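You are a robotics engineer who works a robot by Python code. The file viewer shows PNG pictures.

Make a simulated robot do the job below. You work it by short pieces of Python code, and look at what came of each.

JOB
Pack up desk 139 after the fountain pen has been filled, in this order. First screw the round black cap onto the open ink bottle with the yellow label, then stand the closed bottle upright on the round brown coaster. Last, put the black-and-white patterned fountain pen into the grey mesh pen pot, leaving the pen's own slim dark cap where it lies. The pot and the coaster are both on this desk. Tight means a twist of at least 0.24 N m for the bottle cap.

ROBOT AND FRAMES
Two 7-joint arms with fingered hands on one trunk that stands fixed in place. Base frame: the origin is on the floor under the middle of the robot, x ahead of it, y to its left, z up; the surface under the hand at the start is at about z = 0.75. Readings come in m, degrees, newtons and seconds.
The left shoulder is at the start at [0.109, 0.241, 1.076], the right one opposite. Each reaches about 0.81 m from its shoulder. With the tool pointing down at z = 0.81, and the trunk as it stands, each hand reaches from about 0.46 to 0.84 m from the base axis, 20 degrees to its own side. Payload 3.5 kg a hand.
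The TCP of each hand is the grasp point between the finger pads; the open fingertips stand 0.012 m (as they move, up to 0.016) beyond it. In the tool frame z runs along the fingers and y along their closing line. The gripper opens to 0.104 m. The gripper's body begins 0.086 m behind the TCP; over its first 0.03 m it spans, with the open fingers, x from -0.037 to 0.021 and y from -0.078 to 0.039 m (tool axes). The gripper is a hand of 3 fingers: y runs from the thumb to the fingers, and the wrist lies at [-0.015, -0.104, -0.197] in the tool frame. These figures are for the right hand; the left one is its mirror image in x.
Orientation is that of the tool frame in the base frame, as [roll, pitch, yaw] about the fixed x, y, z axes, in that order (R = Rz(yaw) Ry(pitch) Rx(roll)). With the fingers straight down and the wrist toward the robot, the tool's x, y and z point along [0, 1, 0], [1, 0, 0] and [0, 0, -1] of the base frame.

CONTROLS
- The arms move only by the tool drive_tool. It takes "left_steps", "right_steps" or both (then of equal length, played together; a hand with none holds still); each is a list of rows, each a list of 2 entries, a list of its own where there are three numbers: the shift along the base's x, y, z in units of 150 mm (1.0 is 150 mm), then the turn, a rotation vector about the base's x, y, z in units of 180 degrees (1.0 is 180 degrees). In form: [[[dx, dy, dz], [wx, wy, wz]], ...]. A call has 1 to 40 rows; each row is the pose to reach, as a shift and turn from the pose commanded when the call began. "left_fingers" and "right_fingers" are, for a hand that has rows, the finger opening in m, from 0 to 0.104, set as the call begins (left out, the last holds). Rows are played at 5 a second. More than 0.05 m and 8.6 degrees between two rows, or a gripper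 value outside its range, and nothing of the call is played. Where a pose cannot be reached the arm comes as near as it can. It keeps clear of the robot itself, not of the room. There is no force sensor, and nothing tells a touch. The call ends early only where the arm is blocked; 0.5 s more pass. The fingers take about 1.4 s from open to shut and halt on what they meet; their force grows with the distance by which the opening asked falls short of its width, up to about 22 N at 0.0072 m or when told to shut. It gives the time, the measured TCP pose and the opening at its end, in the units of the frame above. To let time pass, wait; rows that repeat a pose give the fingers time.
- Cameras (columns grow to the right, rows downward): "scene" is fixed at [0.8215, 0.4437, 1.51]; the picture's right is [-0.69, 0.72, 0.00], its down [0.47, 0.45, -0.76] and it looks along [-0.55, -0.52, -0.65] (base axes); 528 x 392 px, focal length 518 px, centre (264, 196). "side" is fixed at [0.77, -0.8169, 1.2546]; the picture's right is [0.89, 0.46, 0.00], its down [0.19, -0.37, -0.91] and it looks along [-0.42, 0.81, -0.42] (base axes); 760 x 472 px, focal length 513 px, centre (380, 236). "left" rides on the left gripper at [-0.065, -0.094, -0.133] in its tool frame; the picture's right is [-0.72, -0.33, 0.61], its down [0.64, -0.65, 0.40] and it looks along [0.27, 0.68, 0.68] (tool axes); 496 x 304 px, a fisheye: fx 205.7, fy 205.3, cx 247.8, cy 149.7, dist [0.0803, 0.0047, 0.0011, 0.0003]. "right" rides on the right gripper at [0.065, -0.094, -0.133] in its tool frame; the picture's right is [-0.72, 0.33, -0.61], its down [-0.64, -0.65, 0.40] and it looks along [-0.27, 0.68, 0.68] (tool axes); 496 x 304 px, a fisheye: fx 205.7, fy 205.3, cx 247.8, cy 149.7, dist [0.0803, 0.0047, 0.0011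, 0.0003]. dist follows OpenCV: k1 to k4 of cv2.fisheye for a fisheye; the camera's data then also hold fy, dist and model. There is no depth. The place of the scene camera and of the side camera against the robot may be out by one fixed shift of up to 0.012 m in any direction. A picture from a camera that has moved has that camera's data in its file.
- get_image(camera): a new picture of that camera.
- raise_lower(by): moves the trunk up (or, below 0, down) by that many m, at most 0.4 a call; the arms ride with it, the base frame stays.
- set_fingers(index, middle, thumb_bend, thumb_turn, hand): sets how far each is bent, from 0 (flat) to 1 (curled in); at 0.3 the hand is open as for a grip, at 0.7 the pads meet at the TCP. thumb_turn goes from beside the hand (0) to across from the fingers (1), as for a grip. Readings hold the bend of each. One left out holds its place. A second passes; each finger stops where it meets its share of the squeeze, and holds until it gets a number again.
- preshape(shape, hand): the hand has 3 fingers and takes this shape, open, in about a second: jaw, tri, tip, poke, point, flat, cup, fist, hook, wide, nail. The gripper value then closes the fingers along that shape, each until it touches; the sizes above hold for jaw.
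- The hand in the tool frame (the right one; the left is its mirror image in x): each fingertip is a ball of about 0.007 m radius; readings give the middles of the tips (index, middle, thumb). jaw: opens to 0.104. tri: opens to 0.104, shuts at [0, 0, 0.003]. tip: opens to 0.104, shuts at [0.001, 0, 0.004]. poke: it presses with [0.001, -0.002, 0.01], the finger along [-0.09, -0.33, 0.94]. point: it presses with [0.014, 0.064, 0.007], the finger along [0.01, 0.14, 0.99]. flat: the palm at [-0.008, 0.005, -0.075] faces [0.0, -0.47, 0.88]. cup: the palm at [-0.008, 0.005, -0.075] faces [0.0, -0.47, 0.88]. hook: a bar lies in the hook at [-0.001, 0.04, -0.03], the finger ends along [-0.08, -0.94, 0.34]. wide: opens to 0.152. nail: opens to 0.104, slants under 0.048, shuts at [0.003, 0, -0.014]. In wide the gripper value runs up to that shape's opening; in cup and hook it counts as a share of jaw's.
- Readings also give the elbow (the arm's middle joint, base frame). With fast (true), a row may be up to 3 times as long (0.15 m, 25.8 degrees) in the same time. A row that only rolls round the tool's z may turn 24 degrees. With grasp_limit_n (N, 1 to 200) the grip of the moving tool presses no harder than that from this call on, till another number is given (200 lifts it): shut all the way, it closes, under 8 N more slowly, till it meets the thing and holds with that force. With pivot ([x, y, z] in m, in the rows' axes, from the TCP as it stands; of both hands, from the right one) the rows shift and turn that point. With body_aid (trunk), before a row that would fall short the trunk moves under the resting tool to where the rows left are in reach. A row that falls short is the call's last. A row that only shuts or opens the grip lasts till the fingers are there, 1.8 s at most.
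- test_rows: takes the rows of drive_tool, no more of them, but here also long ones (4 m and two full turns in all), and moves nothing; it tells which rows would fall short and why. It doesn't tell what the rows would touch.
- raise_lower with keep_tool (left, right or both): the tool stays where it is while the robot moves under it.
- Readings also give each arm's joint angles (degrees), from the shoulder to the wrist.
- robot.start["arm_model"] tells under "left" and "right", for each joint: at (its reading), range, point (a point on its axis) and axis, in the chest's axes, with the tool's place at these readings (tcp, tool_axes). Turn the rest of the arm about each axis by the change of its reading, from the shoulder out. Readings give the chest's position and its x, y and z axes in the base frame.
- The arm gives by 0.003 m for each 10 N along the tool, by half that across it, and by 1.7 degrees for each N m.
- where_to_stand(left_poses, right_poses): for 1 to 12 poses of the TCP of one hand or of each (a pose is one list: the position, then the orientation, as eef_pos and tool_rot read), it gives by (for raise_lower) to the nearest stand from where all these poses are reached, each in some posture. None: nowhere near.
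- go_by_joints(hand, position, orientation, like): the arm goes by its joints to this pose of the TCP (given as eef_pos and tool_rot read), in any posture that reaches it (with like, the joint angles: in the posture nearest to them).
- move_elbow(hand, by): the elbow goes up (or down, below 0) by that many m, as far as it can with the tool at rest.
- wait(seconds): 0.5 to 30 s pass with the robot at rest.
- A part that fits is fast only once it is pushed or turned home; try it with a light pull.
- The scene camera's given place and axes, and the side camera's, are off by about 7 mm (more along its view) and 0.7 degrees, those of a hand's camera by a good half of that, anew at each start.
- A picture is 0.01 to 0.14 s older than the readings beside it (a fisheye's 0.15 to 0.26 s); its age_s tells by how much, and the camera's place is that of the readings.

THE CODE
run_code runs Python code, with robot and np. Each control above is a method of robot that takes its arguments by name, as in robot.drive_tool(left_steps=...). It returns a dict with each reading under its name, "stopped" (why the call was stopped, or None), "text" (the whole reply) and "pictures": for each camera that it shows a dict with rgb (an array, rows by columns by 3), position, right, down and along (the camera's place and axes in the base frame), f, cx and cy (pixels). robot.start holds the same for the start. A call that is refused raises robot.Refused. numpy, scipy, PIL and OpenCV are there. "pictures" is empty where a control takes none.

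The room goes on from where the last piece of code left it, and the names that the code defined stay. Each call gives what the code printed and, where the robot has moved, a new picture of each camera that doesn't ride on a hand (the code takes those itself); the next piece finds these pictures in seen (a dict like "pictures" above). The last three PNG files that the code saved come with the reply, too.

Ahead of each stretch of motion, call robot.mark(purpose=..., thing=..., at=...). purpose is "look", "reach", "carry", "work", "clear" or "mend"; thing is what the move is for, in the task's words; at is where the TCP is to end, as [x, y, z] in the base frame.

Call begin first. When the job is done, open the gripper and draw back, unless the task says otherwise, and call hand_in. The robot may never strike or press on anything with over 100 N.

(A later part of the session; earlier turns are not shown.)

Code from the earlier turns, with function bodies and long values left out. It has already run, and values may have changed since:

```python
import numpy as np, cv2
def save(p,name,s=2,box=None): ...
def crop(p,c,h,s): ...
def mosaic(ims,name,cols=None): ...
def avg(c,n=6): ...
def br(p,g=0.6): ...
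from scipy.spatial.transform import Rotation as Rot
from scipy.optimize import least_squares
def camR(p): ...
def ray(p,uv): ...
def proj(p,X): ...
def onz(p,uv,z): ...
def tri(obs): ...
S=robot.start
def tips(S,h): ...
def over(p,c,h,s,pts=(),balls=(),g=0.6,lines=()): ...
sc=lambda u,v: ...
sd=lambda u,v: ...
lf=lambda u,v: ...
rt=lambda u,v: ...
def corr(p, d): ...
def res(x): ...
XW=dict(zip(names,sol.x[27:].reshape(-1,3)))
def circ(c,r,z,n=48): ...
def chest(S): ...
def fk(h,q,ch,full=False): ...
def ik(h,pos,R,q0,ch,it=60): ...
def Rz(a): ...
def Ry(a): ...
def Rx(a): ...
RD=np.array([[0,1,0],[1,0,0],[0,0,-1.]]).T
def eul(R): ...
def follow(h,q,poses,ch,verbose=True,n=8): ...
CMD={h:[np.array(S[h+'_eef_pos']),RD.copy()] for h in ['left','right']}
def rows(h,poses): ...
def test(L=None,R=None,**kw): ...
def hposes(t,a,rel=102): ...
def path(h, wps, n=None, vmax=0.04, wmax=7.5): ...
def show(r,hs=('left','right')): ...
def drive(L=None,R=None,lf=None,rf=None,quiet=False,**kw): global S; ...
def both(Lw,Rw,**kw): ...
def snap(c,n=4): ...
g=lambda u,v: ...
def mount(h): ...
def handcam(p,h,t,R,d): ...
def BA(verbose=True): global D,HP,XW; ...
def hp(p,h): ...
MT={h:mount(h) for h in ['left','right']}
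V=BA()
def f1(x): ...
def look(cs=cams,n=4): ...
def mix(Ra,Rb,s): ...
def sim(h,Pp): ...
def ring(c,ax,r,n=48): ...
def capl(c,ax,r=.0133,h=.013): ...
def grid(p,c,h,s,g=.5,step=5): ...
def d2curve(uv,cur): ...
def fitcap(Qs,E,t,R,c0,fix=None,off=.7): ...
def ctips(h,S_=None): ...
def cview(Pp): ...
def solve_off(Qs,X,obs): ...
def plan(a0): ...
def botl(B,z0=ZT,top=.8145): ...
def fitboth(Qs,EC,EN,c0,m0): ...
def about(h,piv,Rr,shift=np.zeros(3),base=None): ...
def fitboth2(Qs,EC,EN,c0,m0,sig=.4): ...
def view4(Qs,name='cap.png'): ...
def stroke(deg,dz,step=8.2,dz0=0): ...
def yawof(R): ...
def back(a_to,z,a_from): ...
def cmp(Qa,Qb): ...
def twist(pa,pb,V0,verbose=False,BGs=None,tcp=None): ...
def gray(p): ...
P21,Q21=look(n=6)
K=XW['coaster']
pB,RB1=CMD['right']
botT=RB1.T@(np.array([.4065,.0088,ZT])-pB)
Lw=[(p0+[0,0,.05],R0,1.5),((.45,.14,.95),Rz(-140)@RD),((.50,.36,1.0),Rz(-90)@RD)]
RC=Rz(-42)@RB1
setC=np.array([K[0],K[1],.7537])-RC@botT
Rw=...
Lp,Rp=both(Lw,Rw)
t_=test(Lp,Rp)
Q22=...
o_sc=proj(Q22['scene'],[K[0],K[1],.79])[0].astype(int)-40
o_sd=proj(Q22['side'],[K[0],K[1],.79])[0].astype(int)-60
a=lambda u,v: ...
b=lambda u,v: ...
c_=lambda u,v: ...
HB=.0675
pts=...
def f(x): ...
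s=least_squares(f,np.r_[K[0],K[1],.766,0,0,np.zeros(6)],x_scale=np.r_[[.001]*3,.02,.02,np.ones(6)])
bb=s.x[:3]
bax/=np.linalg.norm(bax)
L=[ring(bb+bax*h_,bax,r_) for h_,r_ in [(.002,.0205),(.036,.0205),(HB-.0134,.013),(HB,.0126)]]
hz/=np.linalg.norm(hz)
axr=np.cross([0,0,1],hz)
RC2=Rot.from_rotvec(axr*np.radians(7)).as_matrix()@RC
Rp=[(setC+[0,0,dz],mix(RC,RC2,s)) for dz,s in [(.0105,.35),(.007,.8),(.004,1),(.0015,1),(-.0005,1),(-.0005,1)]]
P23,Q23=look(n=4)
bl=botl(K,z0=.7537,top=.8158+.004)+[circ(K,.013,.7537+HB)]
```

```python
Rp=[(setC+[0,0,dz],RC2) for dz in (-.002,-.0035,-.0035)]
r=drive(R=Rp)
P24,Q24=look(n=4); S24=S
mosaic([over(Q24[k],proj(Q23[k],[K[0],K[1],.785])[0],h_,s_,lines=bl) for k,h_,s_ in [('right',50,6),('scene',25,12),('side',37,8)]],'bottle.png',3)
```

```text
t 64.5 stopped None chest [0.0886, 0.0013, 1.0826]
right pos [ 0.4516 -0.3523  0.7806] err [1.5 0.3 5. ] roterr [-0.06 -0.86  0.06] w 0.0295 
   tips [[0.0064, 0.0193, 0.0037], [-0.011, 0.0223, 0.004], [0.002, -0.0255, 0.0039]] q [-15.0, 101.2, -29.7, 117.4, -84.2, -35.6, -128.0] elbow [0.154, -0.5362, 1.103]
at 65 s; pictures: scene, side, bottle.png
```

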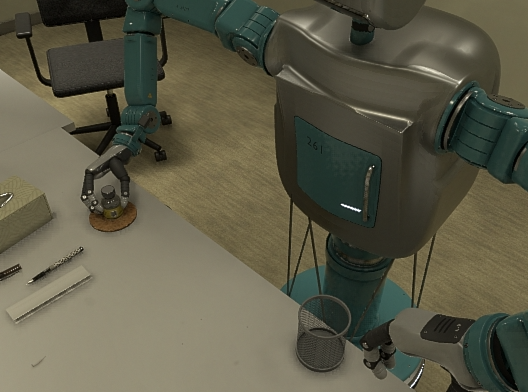

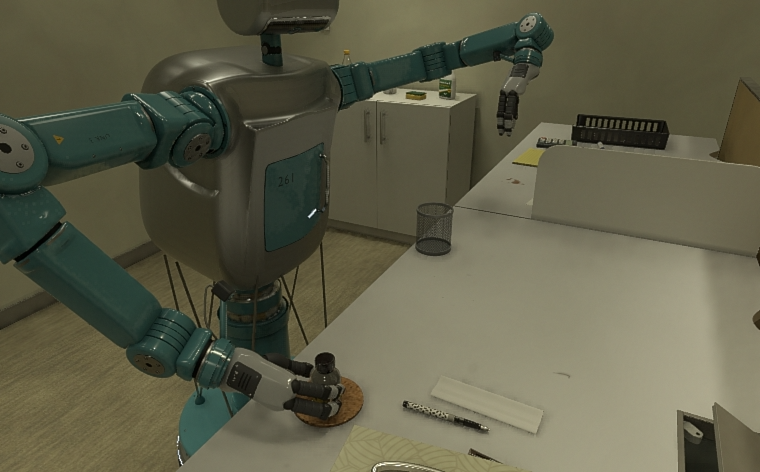

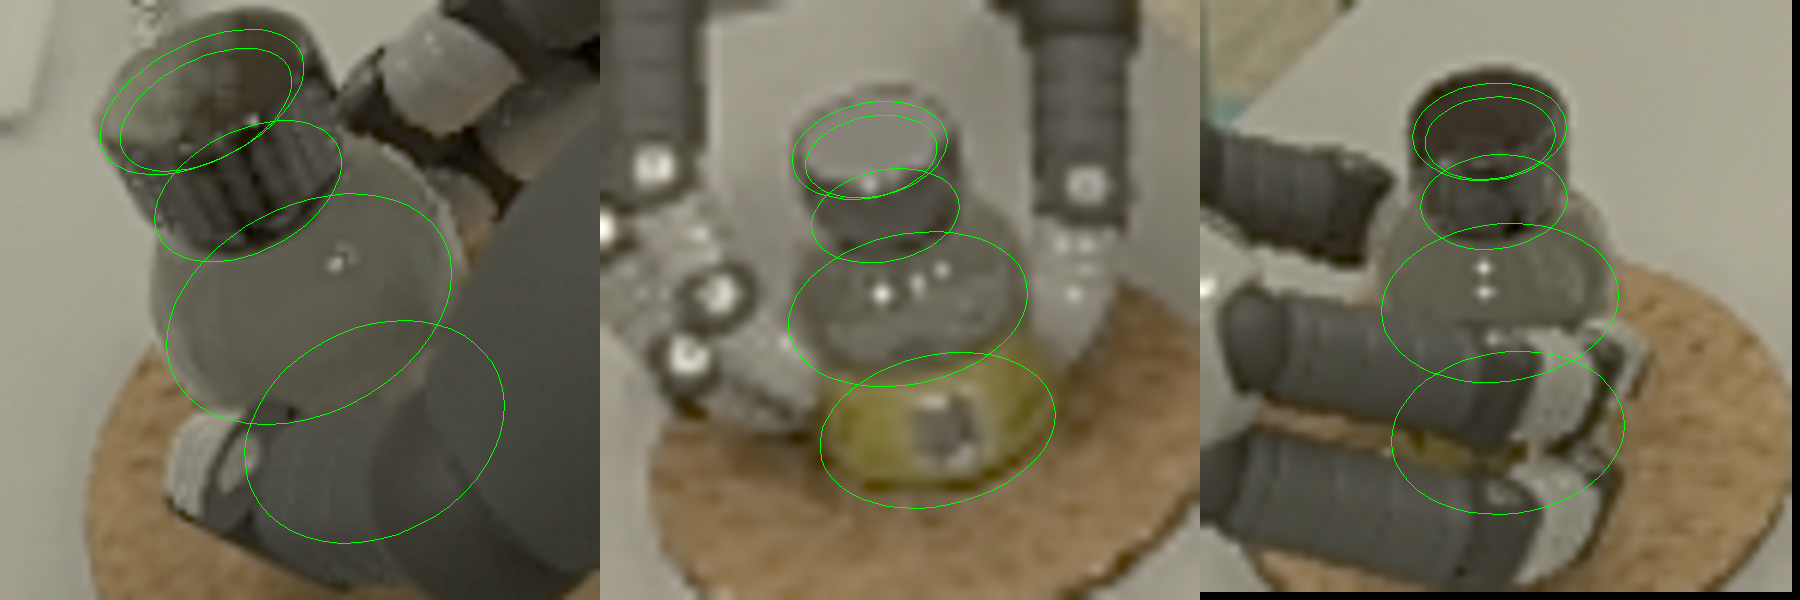

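```python
pe,pn=XW['penend'],XW['nib']; pd=(pn-pe)*[1,1,0]; pd/=np.linalg.norm(pd); print(pe,pn,np.degrees(np.arctan2(pd[1],pd[0])))
butt=pe-pd*.0035
L=[np.array([butt+pd*s+np.cross([0,0,1],pd)*w for s in (0,.122)]) for w in (-.005,.005)]+[ring(butt+pd*s,pd,.005) for s in (0,.075,.097,.11)]
mosaic([over(V[0,'side'],proj(V[0,'side'],butt+pd*.06)[0],50,10,lines=L).crop((0,250,1000,750)),over(V[0,'scene'],proj(V[0,'scene'],butt+pd*.06)[0],36,14,lines=L).crop((0,180,1000,830))],'pen.png',1)
RP=Rz(-90+np.degrees(np.arctan2(pd[1],pd[0])))@RD
gP=butt+pd*.095; preP=np.array([gP[0],gP[1],.815])
p0=CMD['right'][0]
Rw=[(p0+[0,0,.005]-hz*.002,RC2,1.5),(p0-hz*.04+[0,0,.04],RC2,1.5),((.46,-.35,.885),mix(RC2,RP,.35)),((.58,-.315,.865),mix(RC2,RP,.85)),(preP,RP)]
Rp=path('right',Rw); print(len(Rp)); t_=test(R=Rp)
with np.printoptions(precision=2,linewidth=200): print(sim('right',Rp)[::2])
PT=np.array([.397,.176])
for psi in (0,15,30,45):
    Rq=Rz(psi)@Rx(90)@RD; print(psi)
    test(R=Rp[1::2]+[(preP,RP),(np.array([*gP[:2],.76]),RP),(preP,RP),((.55,-.1,.95),mix(RP,Rq,.6)),((*PT,.97),Rq),((*PT,.865),Rq)])
```

```text
[ 0.5499 -0.312   0.7539] [ 0.6685 -0.3052  0.7536] 3.2434933640453907
17
every row is in reach
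right fingertips at the last pose, as now bent (base frame): [[0.649, -0.326, 0.81], [0.632, -0.329, 0.81], [0.642, -0.28, 0.811]]
[[ -14.    100.    -30.    117.    -84.    -34.   -128.      0.45   -0.35    0.78    0.28   -0.46    0.86    0.15   -0.54    1.1     0.33   -0.38    0.9 ]
 [ -11.    104.    -35.    118.    -86.    -37.   -124.      0.45   -0.36    0.79    0.27   -0.47    0.88    0.15   -0.54    1.12    0.33   -0.39    0.91]
 [  -2.    120.    -47.    126.    -79.    -41.   -120.      0.43   -0.38    0.83    0.26   -0.48    0.94    0.16   -0.51    1.2     0.32   -0.4     0.97]
 [  -1.    138.    -37.    139.    -42.    -35.   -135.      0.45   -0.36    0.88    0.28   -0.42    1.01    0.19   -0.46    1.27    0.36   -0.35    1.02]
 [  -5.    147.    -20.    142.      3.    -32.   -155.      0.47   -0.34    0.88    0.32   -0.36    1.05    0.22   -0.41    1.3     0.41   -0.3     1.04]
 [ -14.    147.     -3.    132.     53.    -30.   -172.      0.51   -0.33    0.88    0.38   -0.33    1.05    0.25   -0.4     1.29    0.48   -0.26    1.04]
 [ -27.    147.     18.    114.     85.    -55.   -172.      0.56   -0.32    0.87    0.47   -0.28    1.07    0.3    -0.4     1.25    0.57   -0.23    1.02]
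 [ -48.    147.     39.     90.     88.    -79.   -172.      0.61   -0.31    0.84    0.56   -0.26    1.04    0.35   -0.39    1.18    0.66   -0.21    0.98]
 [ -60.    147.     47.     75.     85.    -88.   -172.      0.64   -0.31    0.82    0.6    -0.28    1.01    0.37   -0.39    1.13    0.7    -0.21    0.95]]
0
right hand would fall short: row 13, 14 (row 13: joint 5 at its end (1 is at the shoulder); short by 0.17 m and 25.0 degrees; another posture of the arm reaches the last pose; with body_aid the robot looks for a place from which the rows are in reach)
right fingertips at the last pose, as now bent (base frame): [[0.418, 0.18, 0.87], [0.42, 0.18, 0.853], [0.372, 0.179, 0.866]]
15
every row is in reach
right fingertips at the last pose, as now bent (base frame): [[0.416, 0.185, 0.87], [0.418, 0.186, 0.853], [0.372, 0.173, 0.866]]
30
every row is in reach
right fingertips at the last pose, as now bent (base frame): [[0.413, 0.19, 0.87], [0.415, 0.191, 0.853], [0.374, 0.166, 0.866]]
45
every row is in reach
right fingertips at the last pose, as now bent (base frame): [[0.409, 0.193, 0.87], [0.41, 0.195, 0.853], [0.377, 0.16, 0.866]]
at 65 s; pictures: scene, side, pen.png
```

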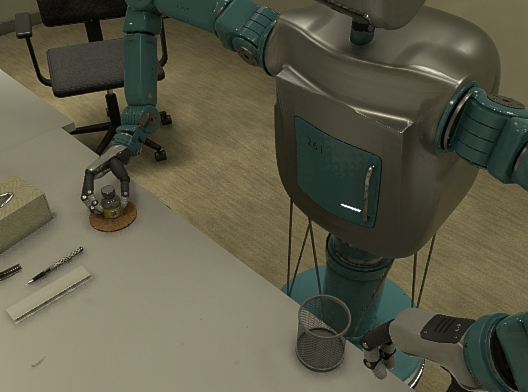

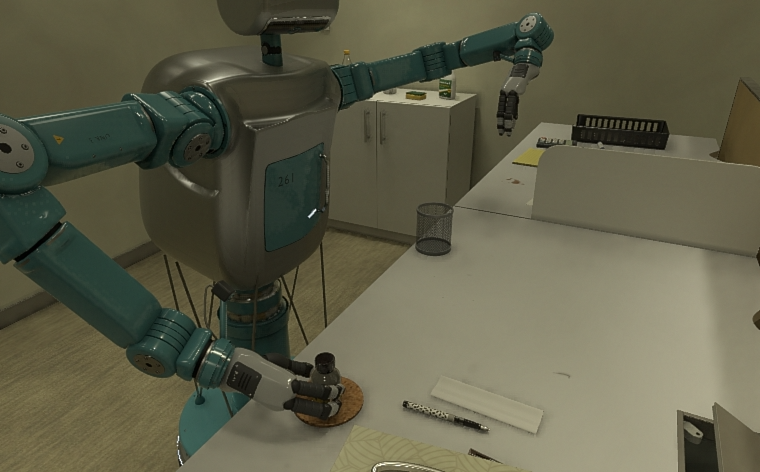

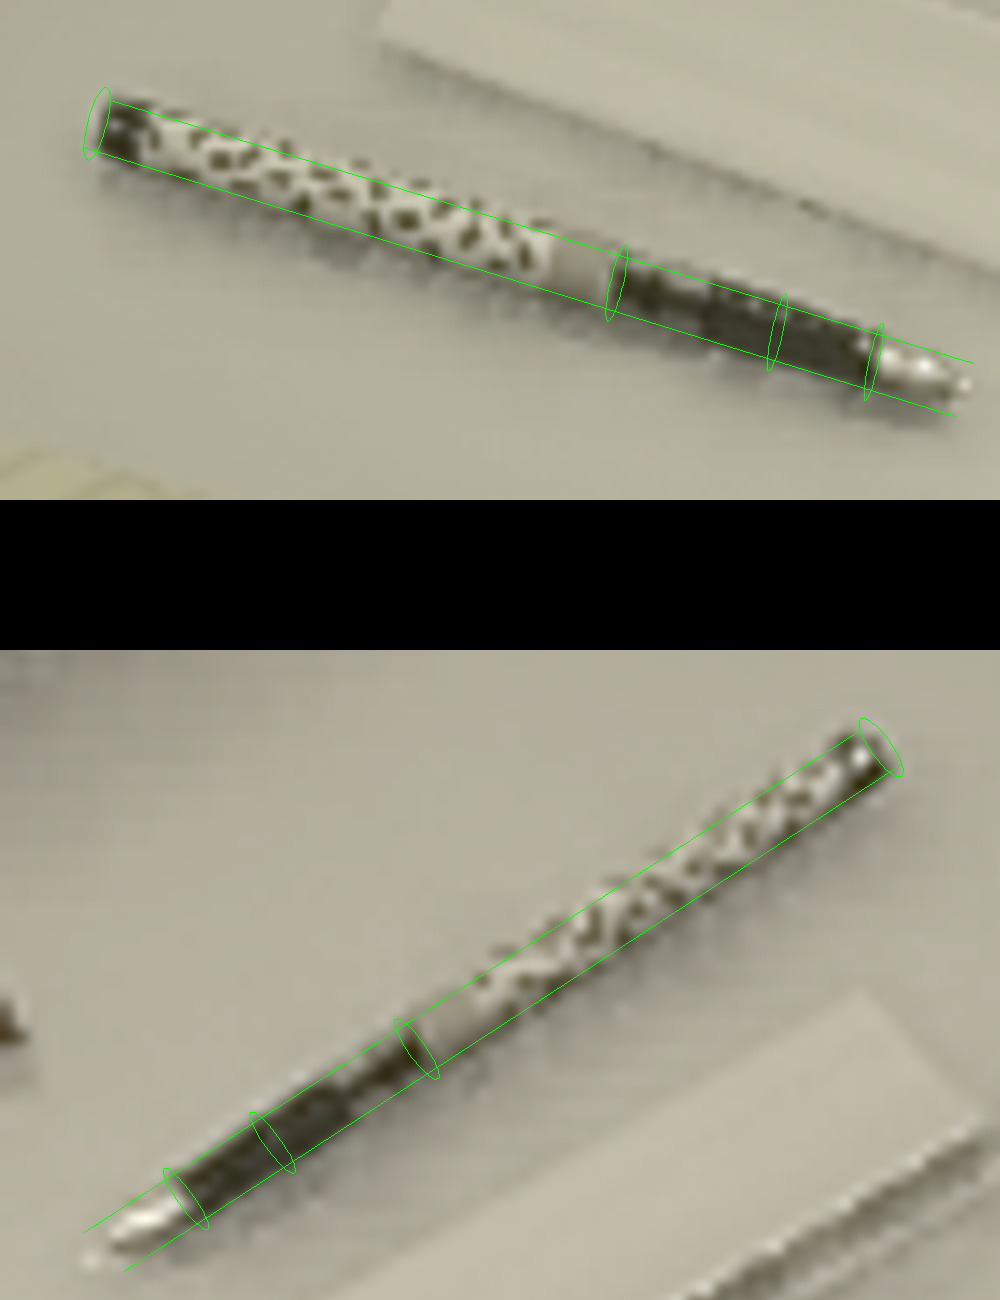

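```python
ch=chest(S); q0=np.array(S['right_joint angles'])
for seed in [(70,30,-60,60,-140,80,-20),(60,60,-50,60,-120,80,-40),(40,90,-40,60,-110,70,-50)]:
    for it in (10,60):
        q,e,m,el=ik('right',preP,RP,seed,ch,it=it); print(q.round(0),round(e,4),el)
qa,e,m,el=ik('right',p0-hz*.035+[0,0,.06],RC2,q0,ch,it=8); print(qa.round(0),e)
qb=ik('right',preP,RP,(60,60,-50,60,-120,80,-40),ch,it=8)[0]
for s in np.linspace(0,1,11):
    q=qa+(qb-qa)*s; p,R,pts,_=fk('right',q,ch,True); print(q.round(0),p.round(3),R[:,2].round(2),R[:,1].round(2),'cam',(p+R@MT['right'][0]).round(2))
```

```text
[  91.   27.  -78.   66. -135.  110.  -61.] 0.0 [ 0.383  -0.3516  1.0183]
[ 109.   25. -113.   66. -107.   95.  -52.] 0.0 [ 0.3916 -0.3451  1.0892]
[  88.   26.  -73.   66. -140.  112.  -64.] 0.0 [ 0.3813 -0.349   1.0069]
[ 109.   25. -113.   66. -107.   95.  -52.] 0.0 [ 0.3916 -0.3451  1.0892]
[  81.   23.  -58.   66. -154.  115.  -71.] 0.0071 [ 0.3768 -0.3372  0.9782]
[ 109.   25. -113.   66. -107.   95.  -52.] 0.0 [ 0.3916 -0.3452  1.0891]
[ -11.  121.  -44.  121.  -87.  -50. -113.] 5.017664532702926e-16
[ -11.  121.  -44.  121.  -87.  -50. -113.] [ 0.434 -0.384  0.836] [ 0.39  0.77 -0.51] [ 0.89 -0.45 -0.01] cam [ 0.31 -0.41  0.96]
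[  -1.  111.  -46.  116.  -92.  -34. -108.] [ 0.437 -0.405  0.799] [ 0.36  0.75 -0.55] [ 0.86 -0.5  -0.12] cam [ 0.33 -0.43  0.94]
[   9.  102.  -49.  110.  -98.  -17. -103.] [ 0.443 -0.418  0.756] [ 0.33  0.74 -0.59] [ 0.81 -0.54 -0.23] cam [ 0.36 -0.44  0.91]
[  19.   92.  -52.  105. -103.   -1.  -98.] [ 0.455 -0.42   0.714] [ 0.28  0.72 -0.63] [ 0.74 -0.58 -0.34] cam [ 0.39 -0.44  0.87]
[  29.   83.  -55.   99. -109.   15.  -93.] [ 0.473 -0.412  0.676] [ 0.22  0.7  -0.68] [ 0.66 -0.62 -0.43] cam [ 0.43 -0.42  0.84]
[  38.   73.  -58.   94. -114.   31.  -88.] [ 0.498 -0.398  0.648] [ 0.15  0.67 -0.73] [ 0.57 -0.66 -0.49] cam [ 0.48 -0.4   0.82]
[  48.   64.  -60.   88. -119.   47.  -84.] [ 0.529 -0.379  0.637] [ 0.08  0.61 -0.79] [ 0.47 -0.72 -0.5 ] cam [ 0.53 -0.37  0.81]
[  58.   55.  -63.   83. -125.   64.  -79.] [ 0.562 -0.36   0.645] [ 0.03  0.51 -0.86] [ 0.38 -0.8  -0.47] cam [ 0.58 -0.33  0.82]
[  68.   45.  -66.   77. -130.   80.  -74.] [ 0.596 -0.342  0.677] [-0.01  0.38 -0.93] [ 0.29 -0.89 -0.37] cam [ 0.63 -0.29  0.84]
[  78.   36.  -69.   72. -135.   96.  -69.] [ 0.624 -0.325  0.734] [-0.02  0.2  -0.98] [ 0.18 -0.96 -0.21] cam [ 0.67 -0.25  0.88]
[  87.   26.  -72.   66. -141.  112.  -64.] [ 0.641 -0.307  0.815] [-0. -0. -1.] [ 0.06 -1.   -0.  ] cam [ 0.7  -0.21  0.95]
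at 65 s; pictures: none, as the robot has not moved
```

```python
for a1 in (-150,60):
    ex=[(preP,Rz(a)@RD) for a in np.linspace(-87,a1,8)[1:]]
    print(a1,np.linspace(-87,a1,8)[1:].round(0),len(Rp)); t_=test(R=Rp+ex)
for s,nm in [(Rx(-30),'tilt a'),(Ry(25),'tilt b')]:
    t_=test(R=Rp+[(preP,s@RP)])
```

```text
-150 [ -96. -105. -114. -123. -132. -141. -150.] 17
right hand would fall short: row 22, 23, 24 (row 22: the arm is stretched; short by 0.003 m and 6.0 degrees; the last pose is in reach with the trunk moved by -0.1 m; with body_aid the robot looks for a place from which the rows are in reach)
right fingertips at the last pose, as now bent (base frame): [[0.628, -0.322, 0.81], [0.617, -0.308, 0.81], [0.665, -0.295, 0.811]]
60 [-66. -45. -24.  -3.  18.  39.  60.] 17
right hand would fall short: row 23, 24 (row 23: joint 7 at its end (1 is at the shoulder); short by 0.001 m and 14.0 degrees; another posture of the arm reaches the last pose; with body_aid the robot looks for a place from which the rows are in reach)
right fingertips at the last pose, as now bent (base frame): [[0.647, -0.286, 0.81], [0.662, -0.293, 0.81], [0.627, -0.328, 0.811]]
every row is in reach
right fingertips at the last pose, as now bent (base frame): [[0.649, -0.325, 0.821], [0.632, -0.328, 0.822], [0.642, -0.285, 0.799]]
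right hand would fall short: row 18 (row 18: the arm is stretched; short by 0.001 m and 6.0 degrees; the last pose is in reach with the trunk moved by -0.15 m; with body_aid the robot looks for a place from which the rows are in reach)
right fingertips at the last pose, as now bent (base frame): [[0.647, -0.326, 0.808], [0.631, -0.329, 0.815], [0.641, -0.28, 0.811]]
at 65 s; pictures: scene, side
```

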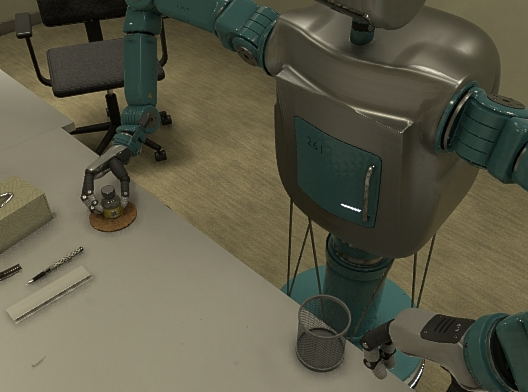

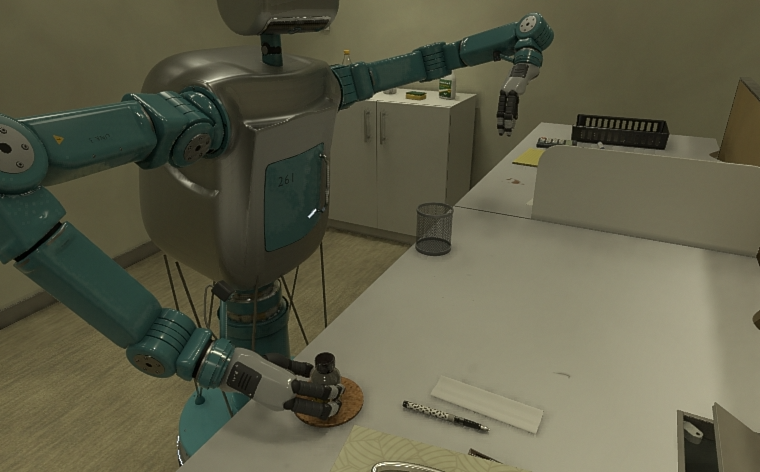

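```python
robot.mark(purpose='clear',thing='closed ink bottle',at=list(p0-hz*.04+[0,0,.04]))
r=drive(R=[(p0+[0,0,.003],RC2),(p0+[0,0,.005],RC2),(p0+[0,0,.005],RC2)],rf=.075)
Rw=[(p0-hz*.04+[0,0,.04],RC2,1.5),((.46,-.35,.885),mix(RC2,RP,.35)),((.58,-.315,.865),mix(RC2,RP,.85)),(preP,RP)]
Rp=path('right',Rw); t_=test(R=Rp)
if 'every row is in reach' in t_['text'] and r['right_width']>.06:
    robot.mark(purpose='reach',thing='fountain pen',at=list(preP))
    r=drive(R=Rp)
    if r['stopped'] is None:
        r=robot.preshape(shape='nail',hand='right'); S=r; show(S,['right']); print(S['right_bend'])
    P25,Q25=look(n=4); S25=S
    save(br(P25['right']),'right.png',3)
    T=tips(S,'right')
    mosaic([over(Q25[k],proj(Q25[k],preP)[0],h_,s_,lines=L,balls=[(t,.007) for t in T]) for k,h_,s_ in [('scene',55,7),('side',77,5)]],'pen.png')
```

```text
t 65.6 stopped None chest [0.09, 0.0003, 1.0815]
right pos [ 0.4505 -0.3515  0.7798] err [ 0.4  1.1 -0.8] roterr [-0.   -0.09  0.06] w 0.0559 
   tips [[0.0057, 0.0358, 0.0049], [-0.0113, 0.0365, 0.004], [0.0011, -0.0366, 0.0031]] q [-14.7, 102.1, -30.3, 118.1, -83.3, -35.6, -128.2] elbow [0.155, -0.5414, 1.1085]
every row is in reach
right fingertips at the last pose, as now bent (base frame): [[0.65, -0.345, 0.809], [0.633, -0.346, 0.81], [0.641, -0.266, 0.811]]
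at 66 s; pictures: scene, side
```

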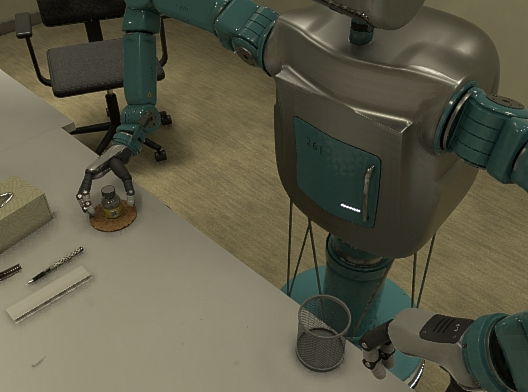

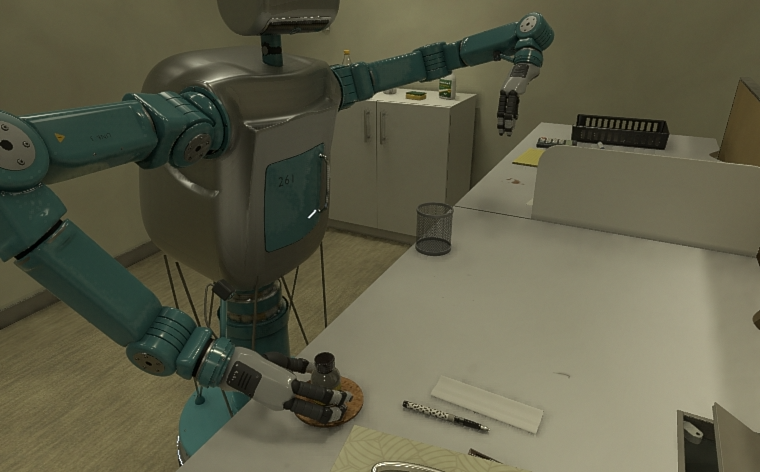

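```python
robot.mark(purpose='reach',thing='fountain pen',at=list(preP))
r=drive(R=Rp)
if r['stopped'] is None:
    r=robot.preshape(shape='nail',hand='right'); S=r; show(S,['right']); print(S['right_bend'])
P25,Q25=look(n=4); S25=S
save(br(P25['right']),'right.png',3)
T=tips(S,'right')
mosaic([over(Q25[k],proj(Q25[k],preP)[0],h_,s_,lines=L,balls=[(t,.007) for t in T]) for k,h_,s_ in [('scene',55,7),('side',77,5)]],'pen.png')
```

```text
t 72.1 stopped None chest [0.0886, -0.0013, 1.079]
right pos [ 0.6407 -0.3037  0.8148] err [-0.5  3.1 -0.2] roterr [ 0.09  0.21 -0.14] w 0.0752 
   tips [[0.0056, 0.0445, 0.0036], [-0.0113, 0.0451, 0.0038], [-0.0004, -0.0457, 0.003]] q [110.0, 24.8, -114.5, 66.1, -105.4, 94.8, -51.7] elbow [0.3948, -0.3438, 1.0896]
t 73.0 stopped None chest [0.0888, -0.0012, 1.0789]
right pos [ 0.6426 -0.3039  0.8144] err [ 1.4  2.9 -0.6] roterr [ 0.09  0.11 -0.14] w 0.0928 
   tips [[0.0001, 0.0576, 0.0021], [-0.0085, -0.0035, -0.0442], [-0.0002, -0.0587, 0.0018]] q [110.0, 24.8, -114.5, 66.2, -105.5, 94.6, -51.6] elbow [0.3948, -0.3438, 1.0896]
[0.31, 0.91, 0.34, 0.97]
at 74 s; pictures: scene, side, right.png, pen.png
```

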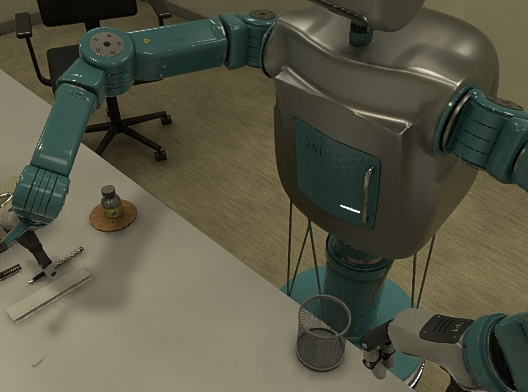

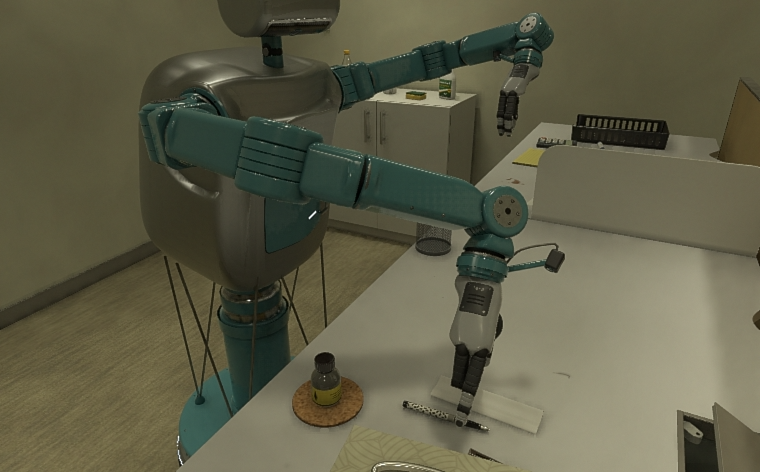

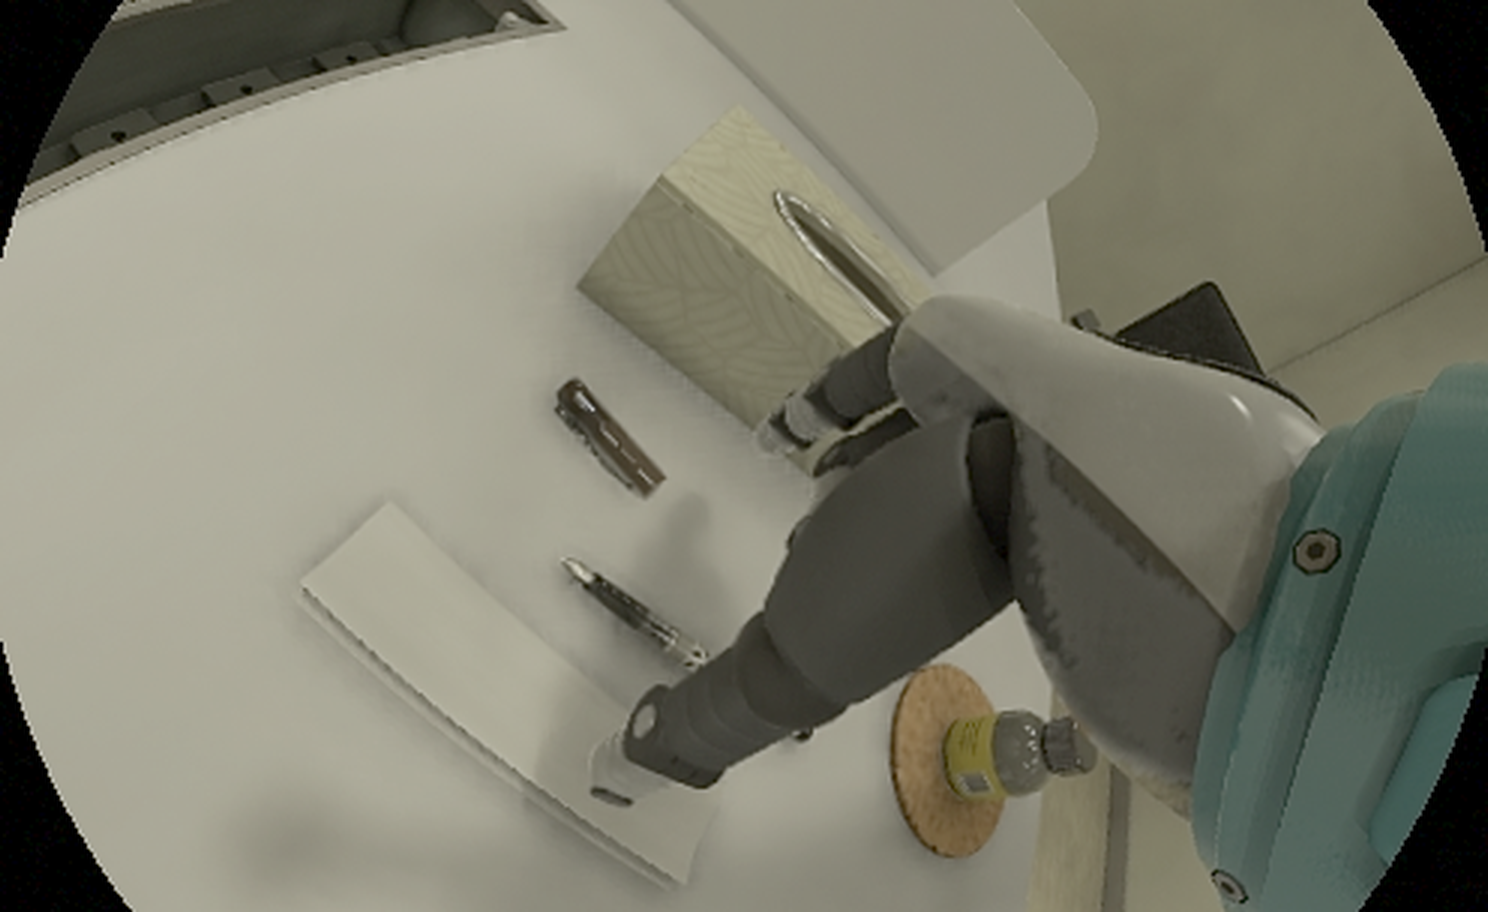

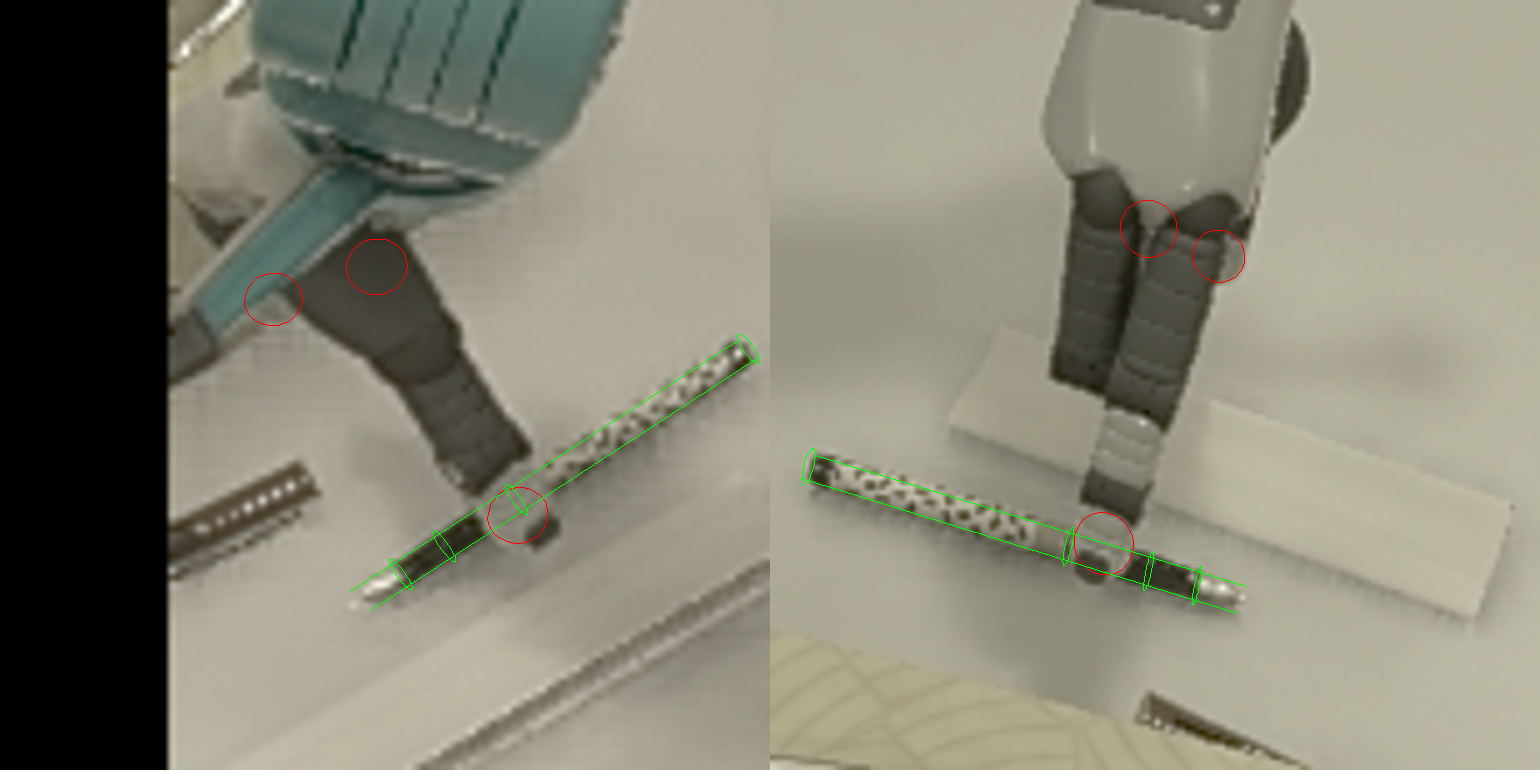

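```python
p1=np.array([gP[0],gP[1]-.001,.775])
robot.mark(purpose='reach',thing='fountain pen',at=list(p1))
Rp=path('right',[(p1,RP)],n=7)
r=drive(R=Rp+[Rp[-1]],rf=.021); print(S['right_bend'])
P26,Q26=look(n=6); S26=S
T=tips(S,'right'); print(T, hp(P26['right'],'right')[0])
mosaic([over(Q26[k],proj(Q26[k],[*gP[:2],.765])[0],h_,s_,lines=L,balls=[(t,.007) for t in T]) for k,h_,s_ in [('right',50,8),('scene',40,10),('side',50,8)]],'pen.png',2)
```

```text
t 76.6 stopped None chest [0.0888, -0.0012, 1.0789]
right pos [ 0.6411 -0.3071  0.7735] err [-0.1  0.7 -1.5] roterr [ 0.09  0.11 -0.14] w 0.0204 
   tips [[0.003, 0.0161, -0.0143], [-0.0096, -0.004, -0.0478], [0.0014, -0.0184, -0.016]] q [105.7, 24.0, -115.4, 64.0, -107.2, 91.0, -50.3] elbow [0.3968, -0.3391, 1.0649]
[0.73, 0.93, 0.5, 1.0]
[[ 0.645  -0.323   0.7878]
 [ 0.6314 -0.3037  0.8213]
 [ 0.6415 -0.2887  0.7895]] [ 0.6407 -0.3074  0.7746]
at 77 s; pictures: scene, side, pen.png
```

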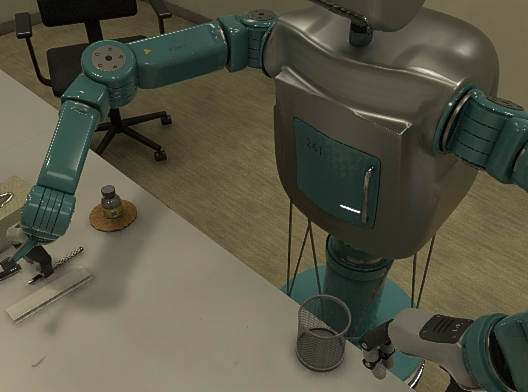

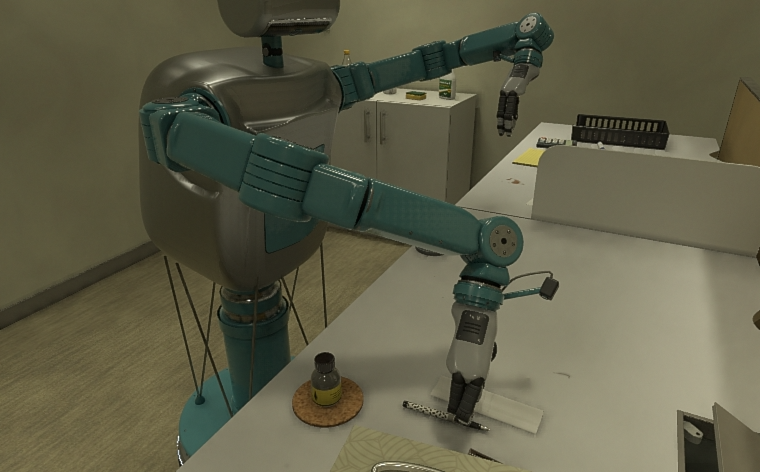

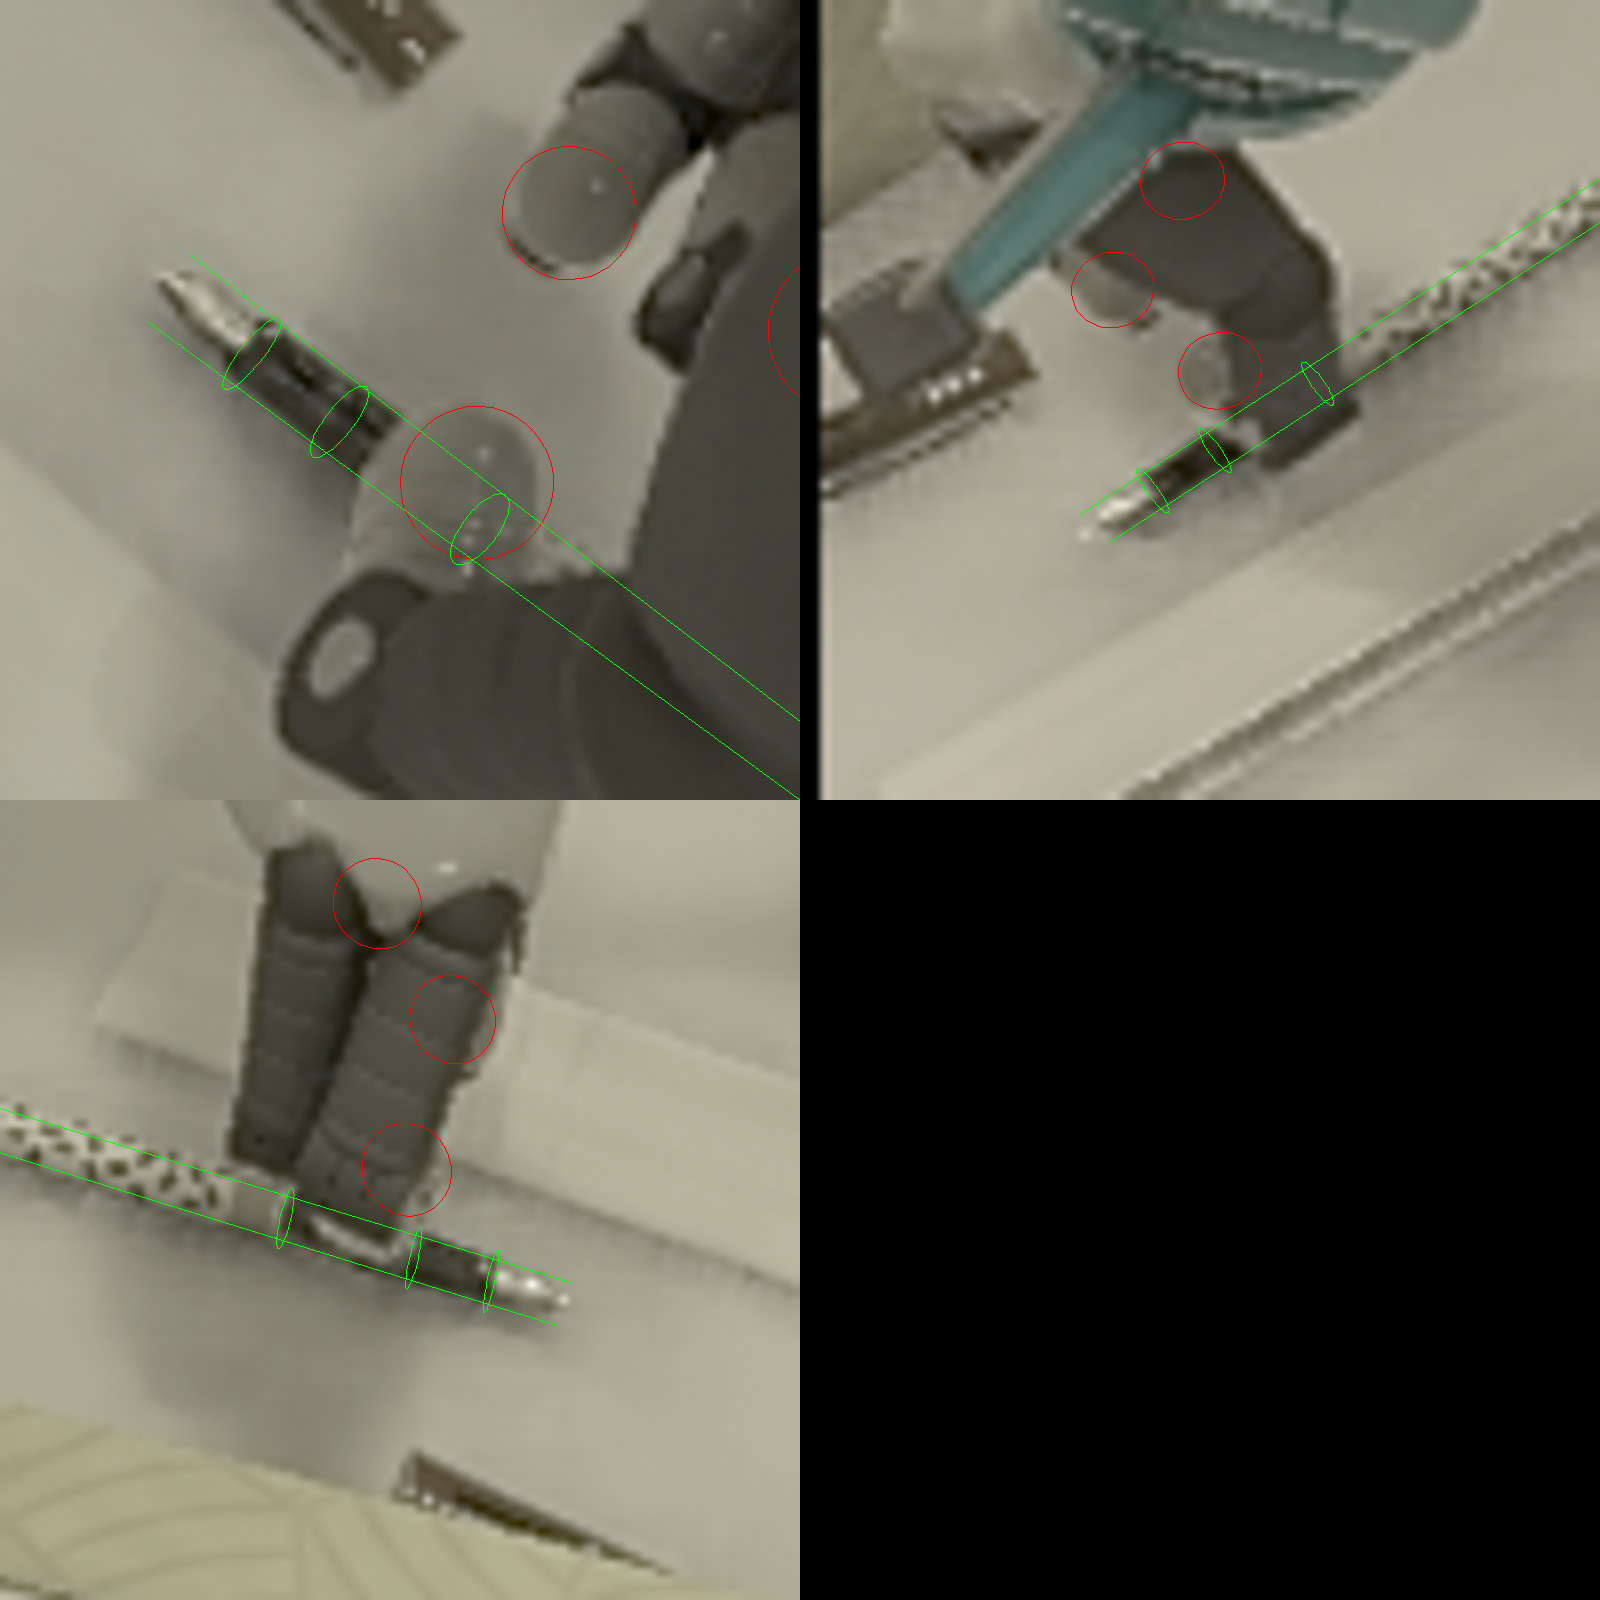

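```python
t,R=hp(P26['right'],'right')
o_r=proj(Q26['right'],[*gP[:2],.765])[0].astype(int)-50
for xt in (.009,.011,.013):
    o,d=ray(Q26['right'],o_r+np.array([341,657])/8); o=R.T@(o-t); d=R.T@d; print(xt,o+d*(xt-o[0])/d[0])
print({k:XW[k] for k in ['t1','t2','t3','t4']})
mosaic([grid(Q26['right'],(215,205),60,8),grid(Q26['scene'],(35,272),24,20)],'pen.png')
```

```text
0.009 [ 0.009  -0.0424 -0.0189]
0.011 [ 0.011  -0.0443 -0.0231]
0.013 [ 0.013  -0.0463 -0.0272]
{'t1': array([ 0.5727, -0.2753,  0.7521]), 't2': array([ 0.5747, -0.2369,  0.7574]), 't3': array([ 0.7244, -0.2429,  0.7573]), 't4': array([ 0.7236, -0.2806,  0.7509])}
origin 155 145 scale 8
origin 11 248 scale 20
at 77 s; pictures: pen.png
```

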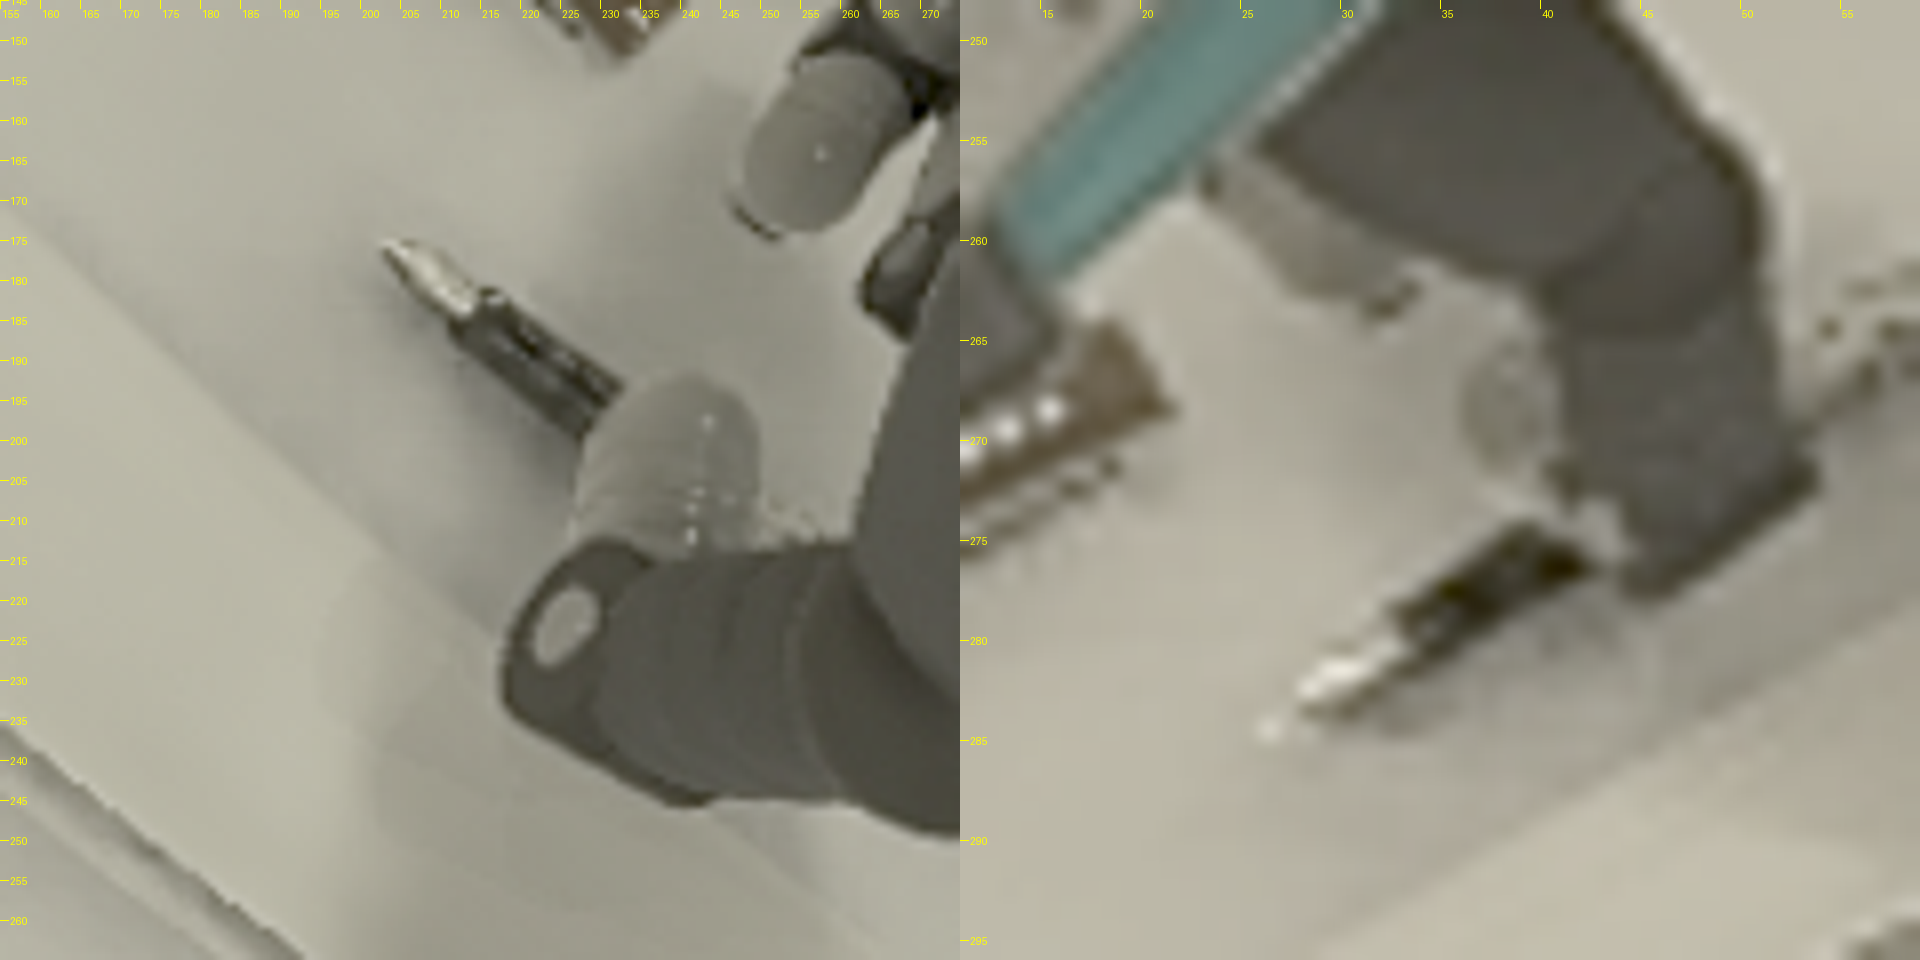

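```python
p2=p1+pd*.002; p2[2]=.7435
robot.mark(purpose='reach',thing='fountain pen',at=list(p2))
Rp=[(np.array([p2[0],p2[1],z]),RP) for z in (.770,.761,.753,.7475,.7445,.7435)]
r=drive(R=Rp)
P27,Q27=look(n=4); S27=S
T=tips(S,'right'); print(T, hp(P27['right'],'right')[0])
mosaic([over(Q27[k],proj(Q27[k],[*gP[:2],.758])[0],h_,s_,lines=L,balls=[(t,.007) for t in T]) for k,h_,s_ in [('right',50,8),('scene',40,10),('side',50,8)]],'pen.png',2)
```

```text
t 78.1 stopped None chest [0.0888, -0.0012, 1.0789]
right pos [ 0.6439 -0.3064  0.7431] err [ 0.7  1.3 -0.4] roterr [ 0.09  0.11 -0.14] w 0.0204 
   tips [[0.0028, 0.018, -0.0139], [-0.01, -0.0036, -0.0466], [0.002, -0.0176, -0.0145]] q [102.0, 22.0, -115.9, 59.5, -108.3, 88.0, -50.6] elbow [0.3975, -0.3301, 1.0482]
[[ 0.6477 -0.3242  0.757 ]
 [ 0.6338 -0.3034  0.7897]
 [ 0.645  -0.2887  0.7576]] [ 0.6431 -0.3082  0.7451]
at 78 s; pictures: scene, side, pen.png
```

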